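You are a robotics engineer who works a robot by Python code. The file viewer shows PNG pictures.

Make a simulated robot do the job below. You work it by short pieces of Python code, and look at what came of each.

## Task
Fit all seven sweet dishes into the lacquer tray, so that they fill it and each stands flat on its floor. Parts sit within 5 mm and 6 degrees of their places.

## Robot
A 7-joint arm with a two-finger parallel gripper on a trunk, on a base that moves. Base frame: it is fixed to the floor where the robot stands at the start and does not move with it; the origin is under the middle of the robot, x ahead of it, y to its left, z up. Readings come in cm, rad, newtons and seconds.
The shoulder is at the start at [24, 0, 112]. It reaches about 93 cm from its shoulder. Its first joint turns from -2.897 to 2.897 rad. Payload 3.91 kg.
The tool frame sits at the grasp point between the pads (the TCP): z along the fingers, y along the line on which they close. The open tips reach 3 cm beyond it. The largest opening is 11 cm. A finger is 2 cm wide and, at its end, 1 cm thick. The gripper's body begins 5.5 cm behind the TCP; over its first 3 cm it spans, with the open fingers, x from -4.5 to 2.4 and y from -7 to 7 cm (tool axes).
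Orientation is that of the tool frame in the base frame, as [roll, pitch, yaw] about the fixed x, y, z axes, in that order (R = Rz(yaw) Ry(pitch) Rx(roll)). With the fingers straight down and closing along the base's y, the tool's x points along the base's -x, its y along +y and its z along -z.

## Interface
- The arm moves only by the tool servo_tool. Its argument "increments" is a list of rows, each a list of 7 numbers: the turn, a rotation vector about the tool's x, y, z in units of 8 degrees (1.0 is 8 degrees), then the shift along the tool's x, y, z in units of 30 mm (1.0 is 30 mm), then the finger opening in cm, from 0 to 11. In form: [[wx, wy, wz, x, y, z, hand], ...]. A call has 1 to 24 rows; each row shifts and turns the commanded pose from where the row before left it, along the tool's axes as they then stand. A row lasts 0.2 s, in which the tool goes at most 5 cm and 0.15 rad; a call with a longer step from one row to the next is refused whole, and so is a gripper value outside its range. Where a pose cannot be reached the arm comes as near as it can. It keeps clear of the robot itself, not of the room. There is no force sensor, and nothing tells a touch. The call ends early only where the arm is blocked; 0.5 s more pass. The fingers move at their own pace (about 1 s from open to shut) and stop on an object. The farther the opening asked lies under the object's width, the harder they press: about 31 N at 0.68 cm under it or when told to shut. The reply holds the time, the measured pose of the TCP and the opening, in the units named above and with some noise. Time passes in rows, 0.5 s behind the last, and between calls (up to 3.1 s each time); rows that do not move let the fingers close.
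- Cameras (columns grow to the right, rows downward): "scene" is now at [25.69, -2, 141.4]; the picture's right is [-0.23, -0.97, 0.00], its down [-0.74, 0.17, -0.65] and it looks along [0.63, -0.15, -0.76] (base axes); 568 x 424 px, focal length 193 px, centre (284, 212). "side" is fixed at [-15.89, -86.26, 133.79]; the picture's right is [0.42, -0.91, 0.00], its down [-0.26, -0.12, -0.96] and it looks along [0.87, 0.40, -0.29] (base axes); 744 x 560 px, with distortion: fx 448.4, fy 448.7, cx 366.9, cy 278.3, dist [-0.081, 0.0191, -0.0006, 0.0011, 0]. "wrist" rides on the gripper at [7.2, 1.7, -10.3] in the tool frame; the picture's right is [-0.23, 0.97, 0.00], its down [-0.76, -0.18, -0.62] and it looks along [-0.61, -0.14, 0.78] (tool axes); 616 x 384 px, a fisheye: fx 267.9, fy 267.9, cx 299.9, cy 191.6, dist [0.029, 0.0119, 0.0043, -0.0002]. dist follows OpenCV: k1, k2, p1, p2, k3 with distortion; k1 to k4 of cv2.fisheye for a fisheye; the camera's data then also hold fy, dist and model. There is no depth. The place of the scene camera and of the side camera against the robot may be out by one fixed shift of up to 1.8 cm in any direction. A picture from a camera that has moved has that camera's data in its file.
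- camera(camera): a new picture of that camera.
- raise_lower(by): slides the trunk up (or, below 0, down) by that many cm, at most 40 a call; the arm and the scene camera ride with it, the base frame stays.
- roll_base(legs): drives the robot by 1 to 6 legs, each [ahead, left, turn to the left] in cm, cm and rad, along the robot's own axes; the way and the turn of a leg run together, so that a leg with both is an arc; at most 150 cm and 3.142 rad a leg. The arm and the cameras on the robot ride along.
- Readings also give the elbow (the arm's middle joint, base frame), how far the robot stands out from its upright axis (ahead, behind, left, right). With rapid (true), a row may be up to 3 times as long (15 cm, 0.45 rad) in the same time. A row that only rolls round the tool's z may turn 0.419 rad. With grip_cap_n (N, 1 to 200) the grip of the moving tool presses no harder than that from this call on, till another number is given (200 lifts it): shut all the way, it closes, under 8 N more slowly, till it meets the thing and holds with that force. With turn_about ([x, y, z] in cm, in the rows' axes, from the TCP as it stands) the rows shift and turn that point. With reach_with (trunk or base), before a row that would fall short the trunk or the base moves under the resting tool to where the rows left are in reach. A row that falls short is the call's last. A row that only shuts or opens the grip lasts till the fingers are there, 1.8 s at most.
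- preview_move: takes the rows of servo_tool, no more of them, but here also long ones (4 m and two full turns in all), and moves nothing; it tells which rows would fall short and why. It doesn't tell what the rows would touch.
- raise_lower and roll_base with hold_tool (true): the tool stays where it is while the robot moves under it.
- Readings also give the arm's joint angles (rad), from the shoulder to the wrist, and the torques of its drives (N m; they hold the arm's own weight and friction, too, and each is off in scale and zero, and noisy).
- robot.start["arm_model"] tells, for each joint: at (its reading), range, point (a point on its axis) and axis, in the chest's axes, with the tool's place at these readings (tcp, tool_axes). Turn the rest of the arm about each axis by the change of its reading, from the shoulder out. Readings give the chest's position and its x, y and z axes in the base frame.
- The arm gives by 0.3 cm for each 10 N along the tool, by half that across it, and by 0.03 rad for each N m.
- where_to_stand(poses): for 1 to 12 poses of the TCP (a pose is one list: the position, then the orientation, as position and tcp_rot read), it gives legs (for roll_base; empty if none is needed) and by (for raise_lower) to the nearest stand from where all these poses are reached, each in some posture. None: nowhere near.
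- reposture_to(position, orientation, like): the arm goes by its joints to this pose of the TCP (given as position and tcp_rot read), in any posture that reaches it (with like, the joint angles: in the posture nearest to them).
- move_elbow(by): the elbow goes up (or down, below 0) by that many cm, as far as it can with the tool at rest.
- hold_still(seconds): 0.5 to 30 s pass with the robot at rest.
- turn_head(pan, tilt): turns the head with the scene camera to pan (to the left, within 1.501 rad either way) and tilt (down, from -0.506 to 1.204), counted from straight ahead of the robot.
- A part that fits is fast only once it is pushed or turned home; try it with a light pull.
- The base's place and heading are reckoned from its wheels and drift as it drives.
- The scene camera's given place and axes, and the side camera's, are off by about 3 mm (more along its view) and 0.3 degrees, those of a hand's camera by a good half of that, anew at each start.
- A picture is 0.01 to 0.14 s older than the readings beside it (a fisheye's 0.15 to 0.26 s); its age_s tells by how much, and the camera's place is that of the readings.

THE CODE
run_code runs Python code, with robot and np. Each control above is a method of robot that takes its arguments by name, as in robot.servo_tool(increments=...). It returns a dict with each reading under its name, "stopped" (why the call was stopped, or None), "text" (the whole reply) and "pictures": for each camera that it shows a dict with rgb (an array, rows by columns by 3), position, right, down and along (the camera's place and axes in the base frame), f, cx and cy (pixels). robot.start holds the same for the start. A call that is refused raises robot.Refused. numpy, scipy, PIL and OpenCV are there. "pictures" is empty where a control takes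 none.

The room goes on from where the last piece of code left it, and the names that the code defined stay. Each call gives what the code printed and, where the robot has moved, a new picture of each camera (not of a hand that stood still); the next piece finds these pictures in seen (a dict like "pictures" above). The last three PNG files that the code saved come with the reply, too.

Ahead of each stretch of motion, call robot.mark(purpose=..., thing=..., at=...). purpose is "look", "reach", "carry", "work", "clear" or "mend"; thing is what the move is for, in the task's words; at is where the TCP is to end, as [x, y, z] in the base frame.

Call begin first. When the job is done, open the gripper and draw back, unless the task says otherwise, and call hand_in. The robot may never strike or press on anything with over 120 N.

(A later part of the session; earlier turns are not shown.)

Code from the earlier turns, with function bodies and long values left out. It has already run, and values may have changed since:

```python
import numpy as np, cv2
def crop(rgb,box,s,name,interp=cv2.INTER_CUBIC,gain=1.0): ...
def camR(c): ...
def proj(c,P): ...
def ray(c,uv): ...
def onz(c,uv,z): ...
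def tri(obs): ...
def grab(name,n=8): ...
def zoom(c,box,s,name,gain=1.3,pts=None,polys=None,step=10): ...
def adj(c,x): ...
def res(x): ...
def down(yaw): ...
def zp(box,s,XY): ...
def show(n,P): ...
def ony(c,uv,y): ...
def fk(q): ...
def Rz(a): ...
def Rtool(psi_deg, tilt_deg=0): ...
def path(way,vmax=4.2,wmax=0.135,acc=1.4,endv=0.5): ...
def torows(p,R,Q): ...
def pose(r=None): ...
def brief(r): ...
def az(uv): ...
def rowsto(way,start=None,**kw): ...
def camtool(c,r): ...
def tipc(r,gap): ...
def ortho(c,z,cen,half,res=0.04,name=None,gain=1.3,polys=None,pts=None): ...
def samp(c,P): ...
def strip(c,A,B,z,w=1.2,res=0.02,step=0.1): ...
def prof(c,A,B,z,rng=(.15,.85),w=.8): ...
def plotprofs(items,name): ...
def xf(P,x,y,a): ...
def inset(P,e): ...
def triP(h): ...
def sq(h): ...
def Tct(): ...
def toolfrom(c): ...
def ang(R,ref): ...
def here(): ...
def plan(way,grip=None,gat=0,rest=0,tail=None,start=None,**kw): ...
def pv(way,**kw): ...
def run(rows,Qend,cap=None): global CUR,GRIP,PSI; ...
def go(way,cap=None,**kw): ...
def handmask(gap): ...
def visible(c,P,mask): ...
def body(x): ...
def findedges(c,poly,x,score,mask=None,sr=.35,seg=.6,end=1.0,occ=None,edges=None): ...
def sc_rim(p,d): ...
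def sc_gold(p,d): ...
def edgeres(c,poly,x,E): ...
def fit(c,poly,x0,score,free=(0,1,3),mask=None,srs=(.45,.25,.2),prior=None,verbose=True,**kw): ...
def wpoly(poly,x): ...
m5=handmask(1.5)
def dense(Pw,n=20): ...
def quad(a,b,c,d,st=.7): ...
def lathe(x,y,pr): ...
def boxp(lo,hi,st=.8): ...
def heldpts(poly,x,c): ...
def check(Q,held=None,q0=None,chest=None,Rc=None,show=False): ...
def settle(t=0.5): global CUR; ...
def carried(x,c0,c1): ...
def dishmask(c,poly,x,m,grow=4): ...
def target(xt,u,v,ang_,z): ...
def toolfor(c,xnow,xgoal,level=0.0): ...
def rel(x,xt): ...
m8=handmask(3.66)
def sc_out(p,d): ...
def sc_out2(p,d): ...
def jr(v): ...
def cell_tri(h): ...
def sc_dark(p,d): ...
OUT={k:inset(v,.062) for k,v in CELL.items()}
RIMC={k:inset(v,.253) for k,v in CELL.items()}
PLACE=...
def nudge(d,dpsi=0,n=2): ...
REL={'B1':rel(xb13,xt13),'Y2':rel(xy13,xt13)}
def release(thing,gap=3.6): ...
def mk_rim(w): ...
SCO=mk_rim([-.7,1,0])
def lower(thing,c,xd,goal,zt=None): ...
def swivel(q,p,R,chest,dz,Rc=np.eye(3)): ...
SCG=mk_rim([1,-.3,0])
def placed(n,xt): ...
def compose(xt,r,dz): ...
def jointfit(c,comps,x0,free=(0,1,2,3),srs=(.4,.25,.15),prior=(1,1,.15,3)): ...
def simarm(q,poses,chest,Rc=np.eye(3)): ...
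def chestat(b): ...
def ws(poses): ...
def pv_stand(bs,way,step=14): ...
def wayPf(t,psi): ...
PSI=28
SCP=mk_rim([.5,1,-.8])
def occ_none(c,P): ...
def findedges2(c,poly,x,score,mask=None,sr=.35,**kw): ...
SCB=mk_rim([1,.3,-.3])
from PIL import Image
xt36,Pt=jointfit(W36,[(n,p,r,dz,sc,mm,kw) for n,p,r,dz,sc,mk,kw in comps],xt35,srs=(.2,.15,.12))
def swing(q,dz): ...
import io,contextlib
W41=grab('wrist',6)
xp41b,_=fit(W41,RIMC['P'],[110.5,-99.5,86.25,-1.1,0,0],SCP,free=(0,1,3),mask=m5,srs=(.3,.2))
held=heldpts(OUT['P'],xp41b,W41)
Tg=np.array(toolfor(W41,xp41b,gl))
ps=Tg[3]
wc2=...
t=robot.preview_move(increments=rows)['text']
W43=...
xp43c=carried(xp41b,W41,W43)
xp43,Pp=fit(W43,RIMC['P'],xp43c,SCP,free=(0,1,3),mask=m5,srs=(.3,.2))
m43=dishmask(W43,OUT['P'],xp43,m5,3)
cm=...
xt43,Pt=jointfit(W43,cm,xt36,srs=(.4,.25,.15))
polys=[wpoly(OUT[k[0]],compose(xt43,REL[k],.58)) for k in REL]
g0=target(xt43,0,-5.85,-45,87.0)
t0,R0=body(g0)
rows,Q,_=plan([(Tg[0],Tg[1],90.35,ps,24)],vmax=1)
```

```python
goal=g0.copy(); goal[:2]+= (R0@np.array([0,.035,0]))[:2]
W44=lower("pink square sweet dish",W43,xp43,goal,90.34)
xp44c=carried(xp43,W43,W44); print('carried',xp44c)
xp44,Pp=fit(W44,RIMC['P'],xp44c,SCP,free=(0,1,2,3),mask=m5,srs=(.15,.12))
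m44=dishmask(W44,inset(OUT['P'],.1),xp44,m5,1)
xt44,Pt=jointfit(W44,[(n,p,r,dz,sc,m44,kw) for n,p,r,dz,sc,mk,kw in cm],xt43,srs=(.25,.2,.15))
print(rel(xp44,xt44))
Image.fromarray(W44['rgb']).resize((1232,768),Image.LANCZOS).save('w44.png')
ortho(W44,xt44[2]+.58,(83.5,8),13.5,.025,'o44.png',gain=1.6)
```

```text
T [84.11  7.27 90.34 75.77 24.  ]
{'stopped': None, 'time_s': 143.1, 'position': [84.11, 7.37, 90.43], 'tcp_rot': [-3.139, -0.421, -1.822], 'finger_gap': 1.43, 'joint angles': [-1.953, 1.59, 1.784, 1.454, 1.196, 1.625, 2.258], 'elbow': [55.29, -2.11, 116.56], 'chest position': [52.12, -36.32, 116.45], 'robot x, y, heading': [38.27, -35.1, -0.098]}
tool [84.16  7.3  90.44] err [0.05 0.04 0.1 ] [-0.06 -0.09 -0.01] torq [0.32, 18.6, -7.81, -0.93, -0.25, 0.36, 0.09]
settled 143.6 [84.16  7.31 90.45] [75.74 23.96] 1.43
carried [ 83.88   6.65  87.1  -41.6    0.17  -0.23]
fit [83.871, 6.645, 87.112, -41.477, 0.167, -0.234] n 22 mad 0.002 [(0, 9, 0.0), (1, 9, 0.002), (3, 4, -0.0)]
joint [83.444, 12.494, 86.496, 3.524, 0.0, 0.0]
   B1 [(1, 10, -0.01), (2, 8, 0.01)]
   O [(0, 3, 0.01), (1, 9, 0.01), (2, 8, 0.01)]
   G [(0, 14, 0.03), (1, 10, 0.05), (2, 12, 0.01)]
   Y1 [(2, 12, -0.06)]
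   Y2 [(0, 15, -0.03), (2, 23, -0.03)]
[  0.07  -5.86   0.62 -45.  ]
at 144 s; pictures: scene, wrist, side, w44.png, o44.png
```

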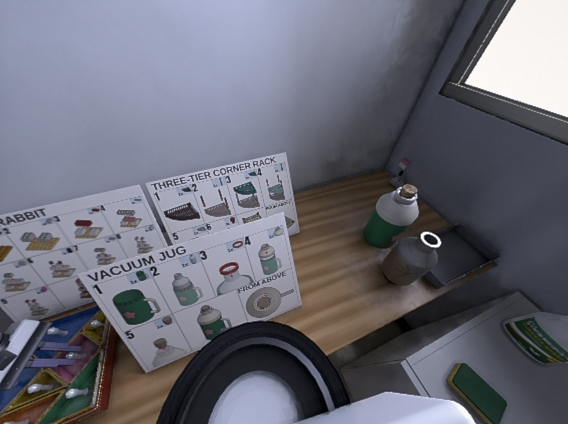

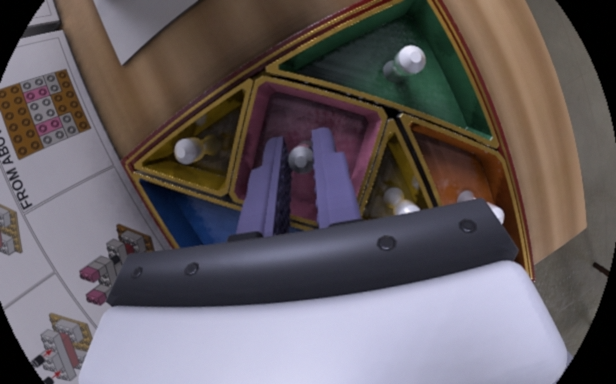

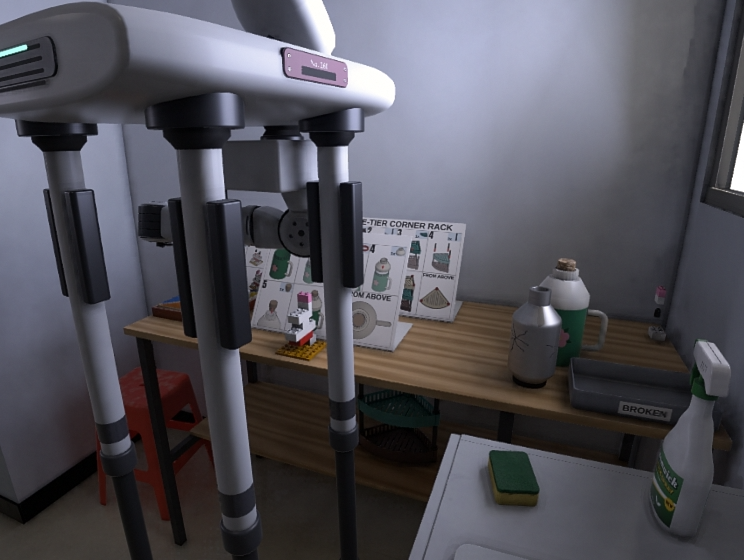

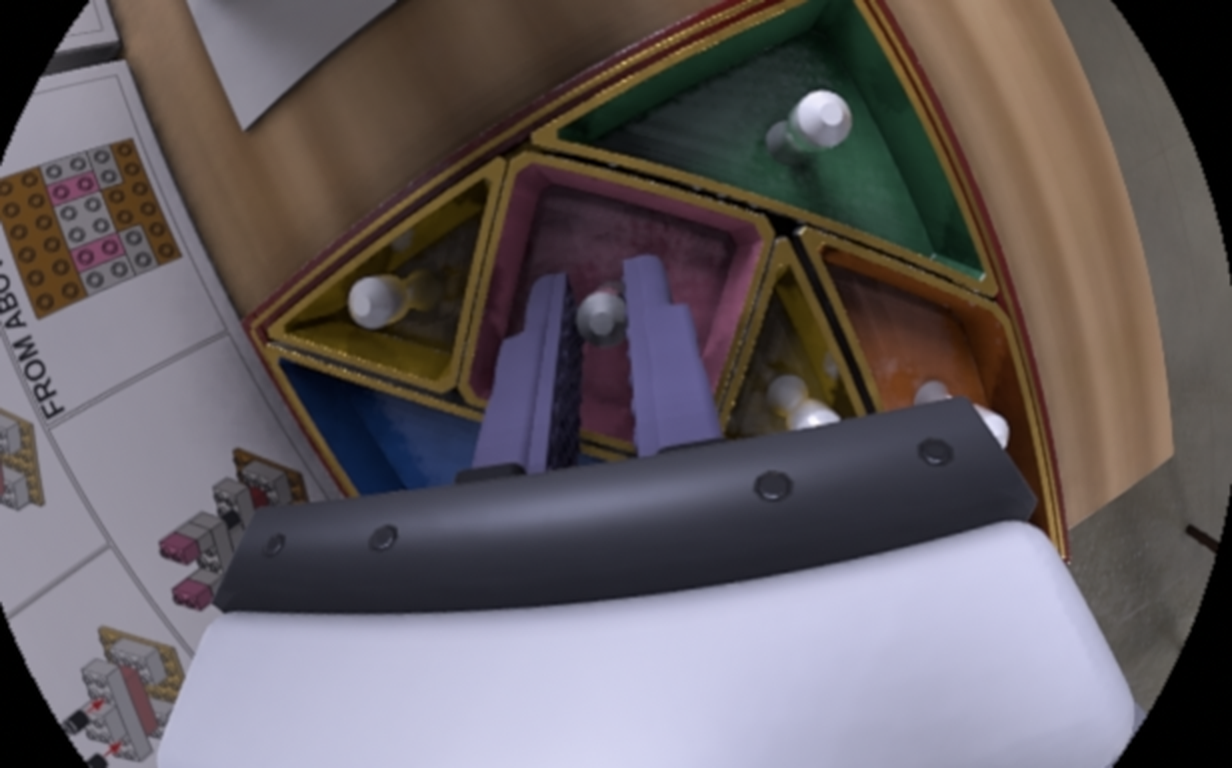

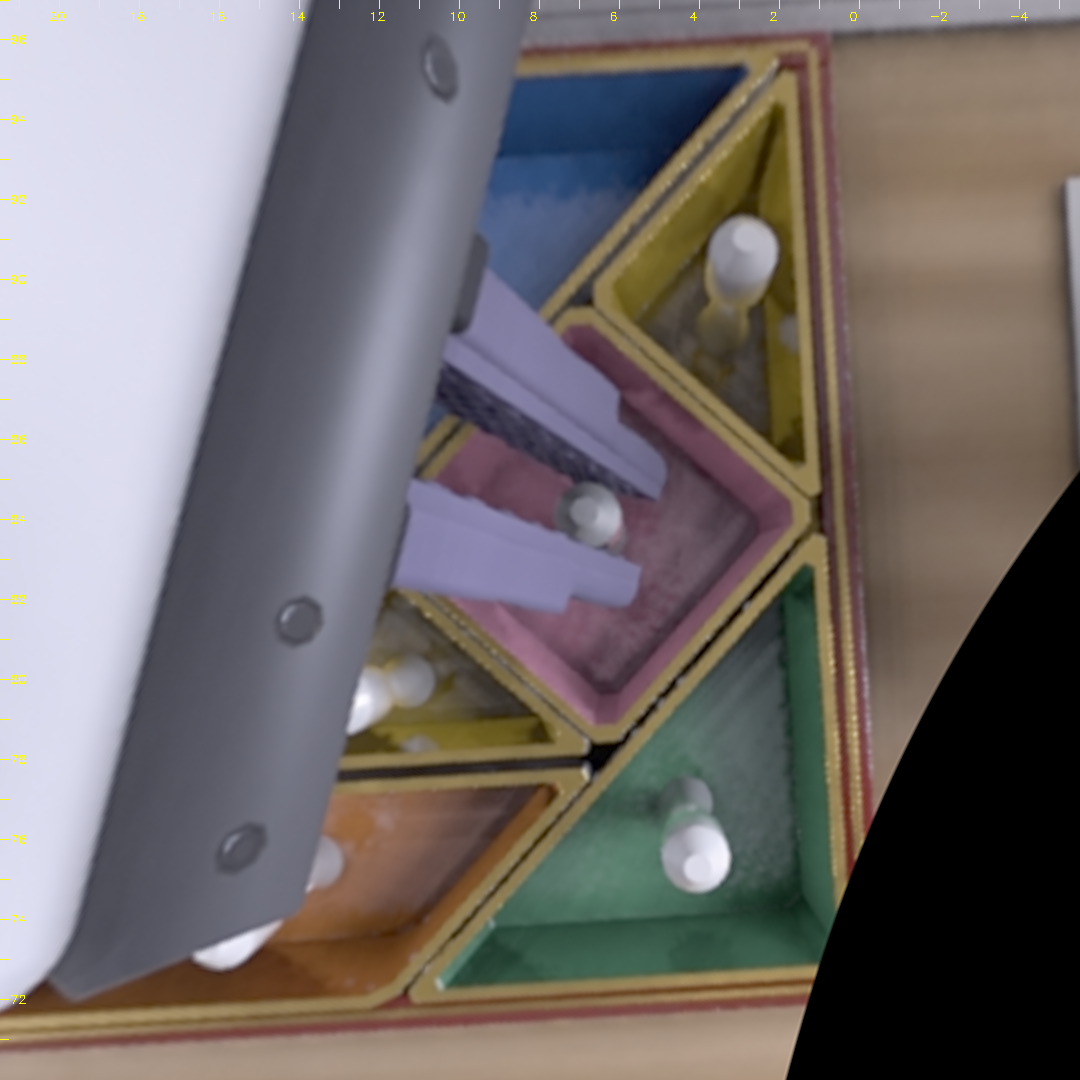

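```python
p,R=here(); psi0=ang(R,PSI)[0]
wd=[(p[0]+.2,p[1]+1.0,p[2]+4,psi0,24),(84.8,11,101,80,23),(85,17,110,88,20)]
rows,Q,_=plan(wd,grip=3.6,vmax=3.5)
rows=[[0,0,0,0,0,0,3.6]]+rows
t=robot.preview_move(increments=rows)['text']; print(len(rows),t); o=check(Q)
if 'every row is in reach' in t:
    robot.mark(purpose="clear",thing="pink square sweet dish",at=[85.,17.,110.])
    run(rows,Q[-1])
    W45=settle()
    Image.fromarray(W45['rgb']).resize((1232,768),Image.LANCZOS).save('w45.png')
    ortho(W45,87.05,(83.5,12.5),14.5,.027,'o45.png',gain=1.5)
```

```text
10 every row is in reach
9 rows, clearances []
end q [-1.8   1.86  1.7   0.99  1.    1.86  2.29] elbow [ 60.81  -2.5  126.31] max e 0.0 q range [-1.95  1.61  1.66  0.99  1.    1.64  2.24] [-1.8   1.86  1.77  1.45  1.18  1.86  2.29]
{'stopped': None, 'time_s': 146.7, 'position': [84.94, 16.91, 109.89], 'tcp_rot': [3.134, -0.35, -1.605], 'finger_gap': 3.64, 'joint angles': [-1.806, 1.819, 1.637, 0.986, 1.066, 1.894, 2.272], 'elbow': [60.72, -2.2, 125.63], 'chest position': [52.09, -36.48, 116.78], 'robot x, y, heading': [38.27, -35.1, -0.098]}
tool [ 84.96  16.96 110.15] err [-0.04 -0.04  0.15] [ 0.03  0.53 -0.04] torq [-0.26, 20.6, -6.0, -1.6, -0.06, 0.19, 0.02]
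settled 147.2 [ 84.99  16.79 110.06] [87.94 20.01] 3.64
at 147 s; pictures: scene, wrist, side, w45.png, o45.png
```

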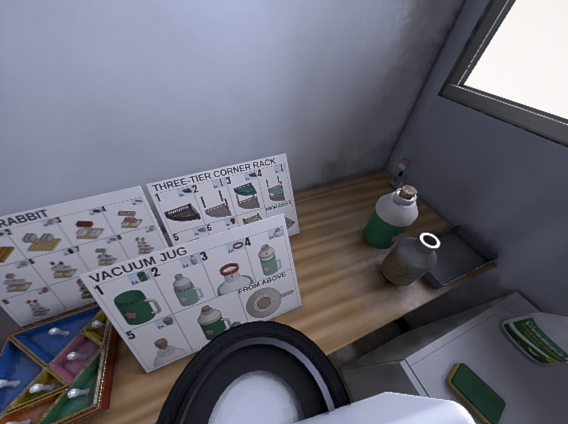

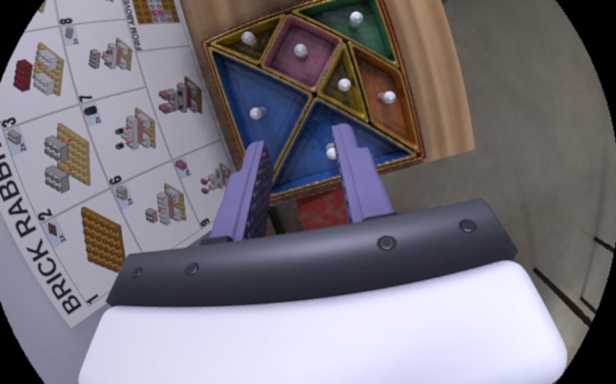

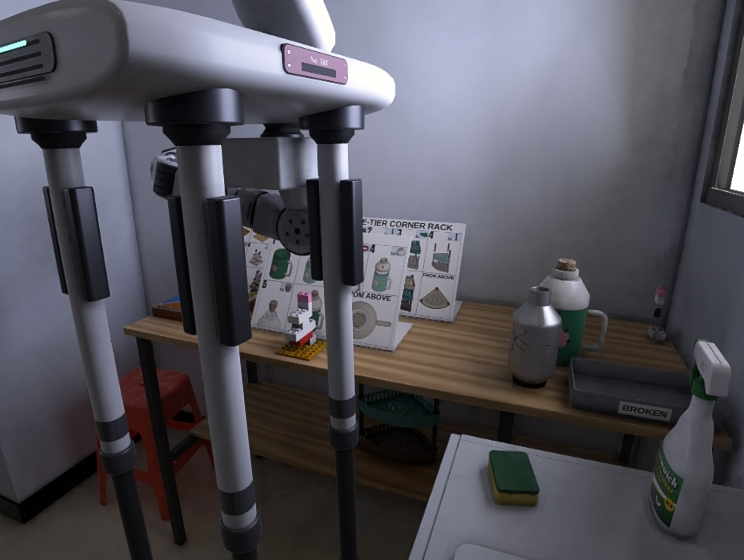

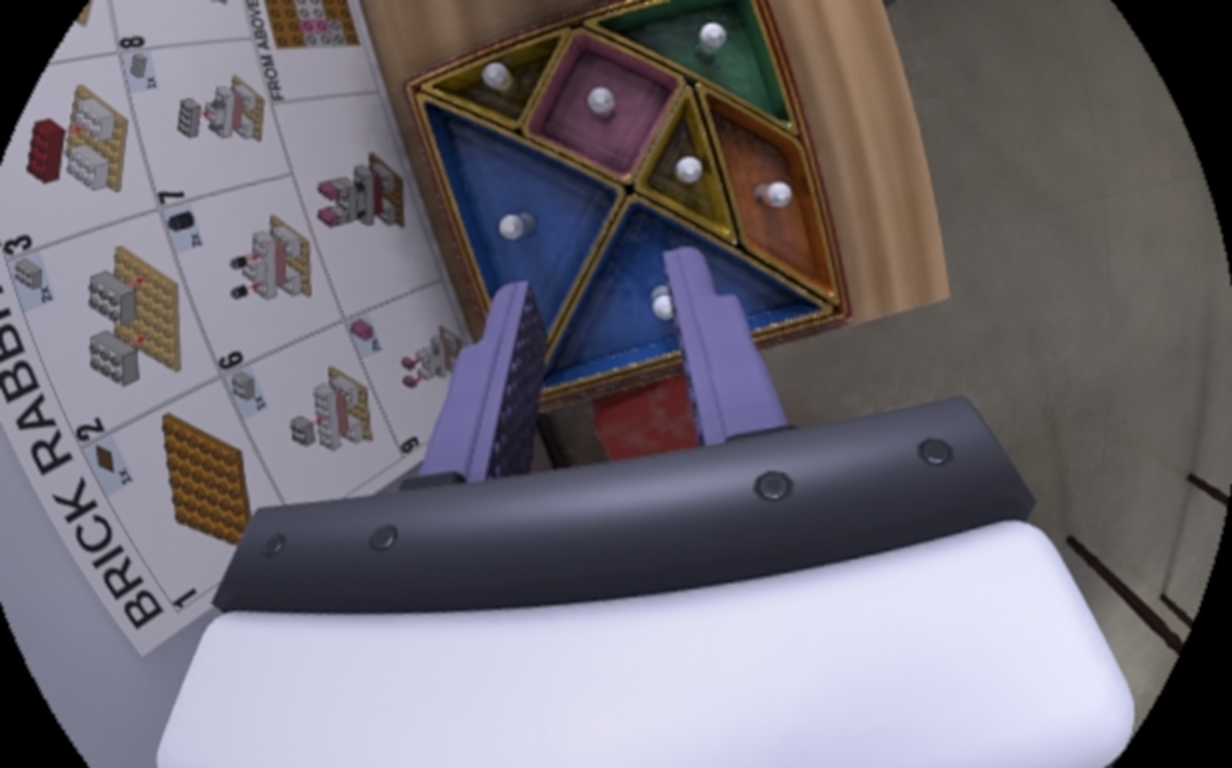

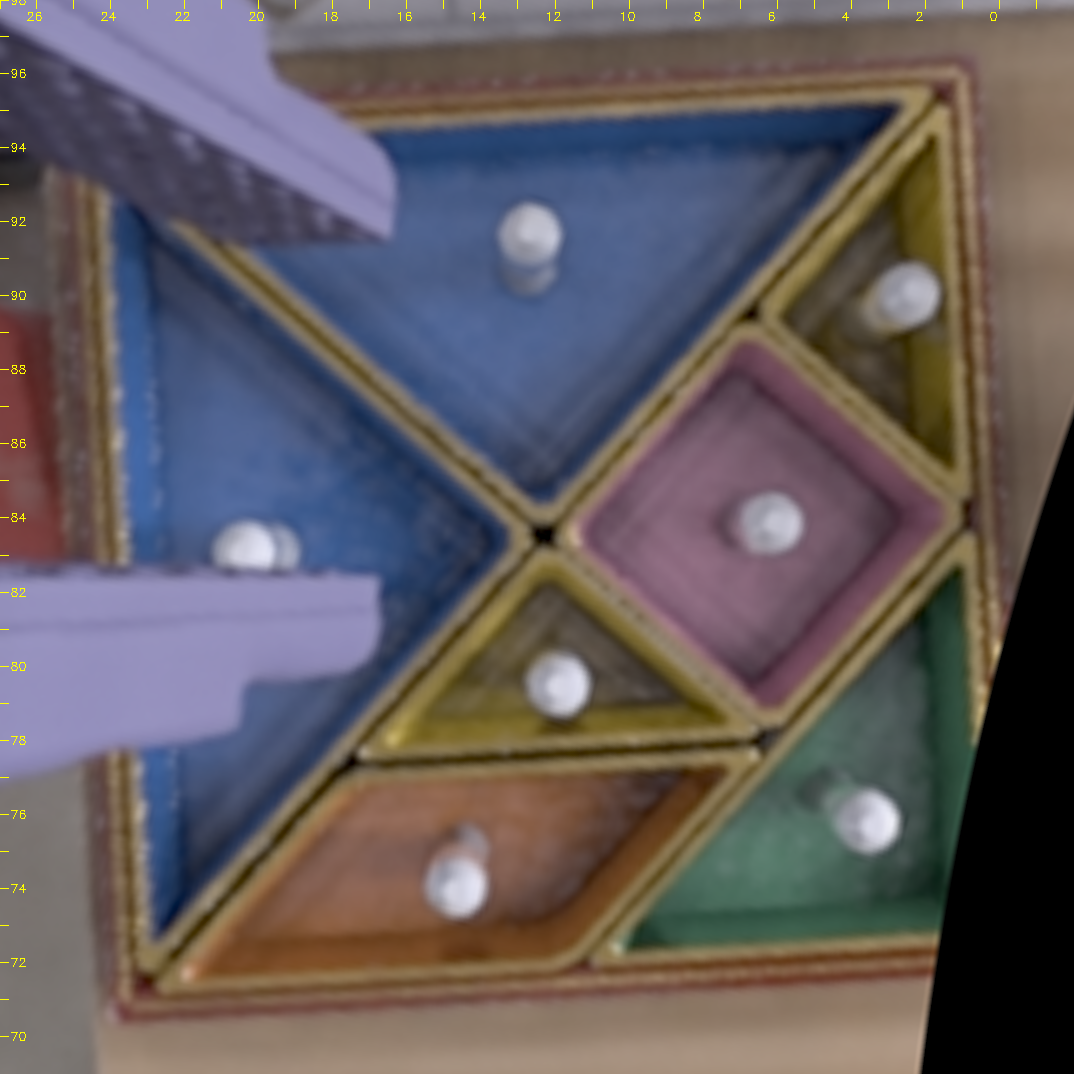

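```python
RELF=dict(REL); RELF['B2']=np.array([.1,7.8,.58,-90.]); RELF['P']=np.array([.05,-5.85,.58,-45.])
spec={'B1':(RIMC['B'],SCB,{}),'B2':(RIMC['B'],SCB,{}),'O':(RIMC['O'],SCO,{}),'G':(RIMC['G'],SCG,{}),'P':(RIMC['P'],SCP,{}),'Y1':(OUT['Y'],sc_dark,{'seg':.4}),'Y2':(OUT['Y'],sc_dark,{'seg':.4})}
with contextlib.redirect_stdout(io.StringIO()):
    xt45,_=jointfit(W45,[(k,s[0],RELF[k],.58,s[1],m8,s[2]) for k,s in spec.items() if k[0]!='Y'],xt44,srs=(.35,.2,.15))
print('tray',xt45); print(PLACE)
for k,(poly,sc,kw) in spec.items():
    xk,_=fit(W45,poly,compose(xt45,RELF[k],.58),sc,free=(0,1,3),mask=m8,srs=(.2,.15),verbose=False,**kw); print(k,rel(xk,xt45))
a=robot.start['pictures']['side']['rgb']; b=robot.camera(camera='side')['pictures']['side']['rgb']
Image.fromarray(np.vstack([a[180:460,100:744],b[180:460,100:744]])).resize((1288,1120),Image.LANCZOS).save('cmp.png')
```

```text
tray [83.41 12.27 86.41  3.31  0.    0.  ]
{'B1': (7.799999999999999, 0, 180), 'B2': (0, 7.799999999999999, -90), 'Y2': (5.85, -9.75, 90), 'Y1': (-3.8999999999999995, 0, 0), 'O': (-8.774999999999999, 2.925, 0), 'G': (-7.799999999999999, -7.799999999999999, 225), 'P': (0, -5.85, 45)}
B1 [  7.89   0.02   0.58 179.79]
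B2 [  0.11   7.83   0.58 -90.28]
O [-8.8   2.88  0.58 -0.09]
G [  -7.77   -7.83    0.58 -134.85]
P [  0.07  -5.83   0.58 -45.13]
Y1 [-3.78 -0.08  0.58 -0.05]
Y2 [ 5.73 -9.69  0.58 90.  ]
at 147 s; pictures: cmp.png
```

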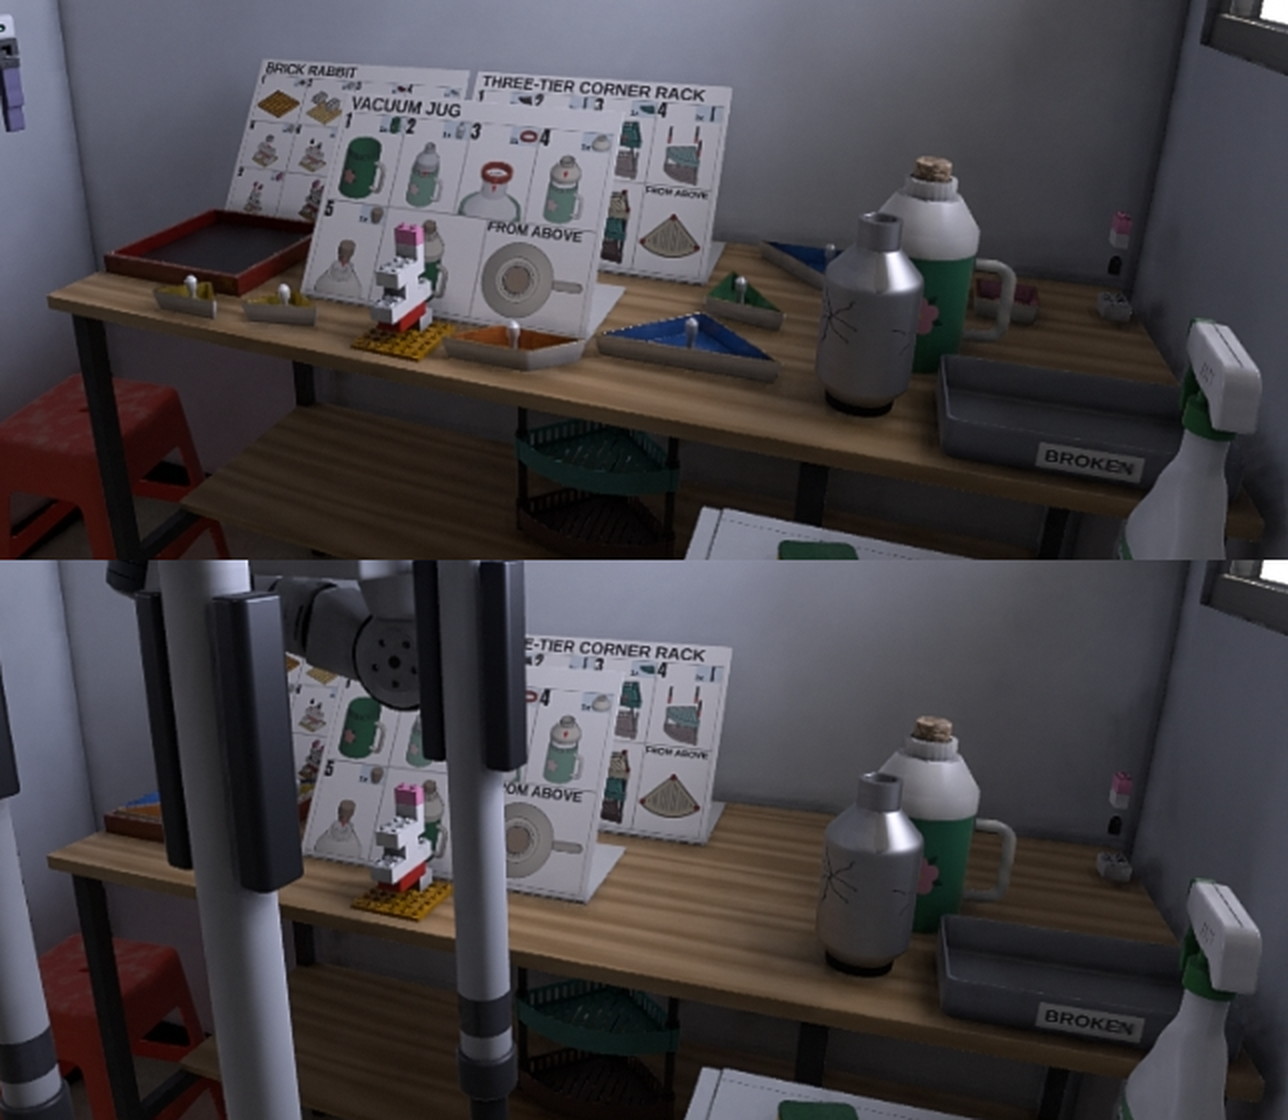

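Request:
hand_in()

```text
Handed in.
```

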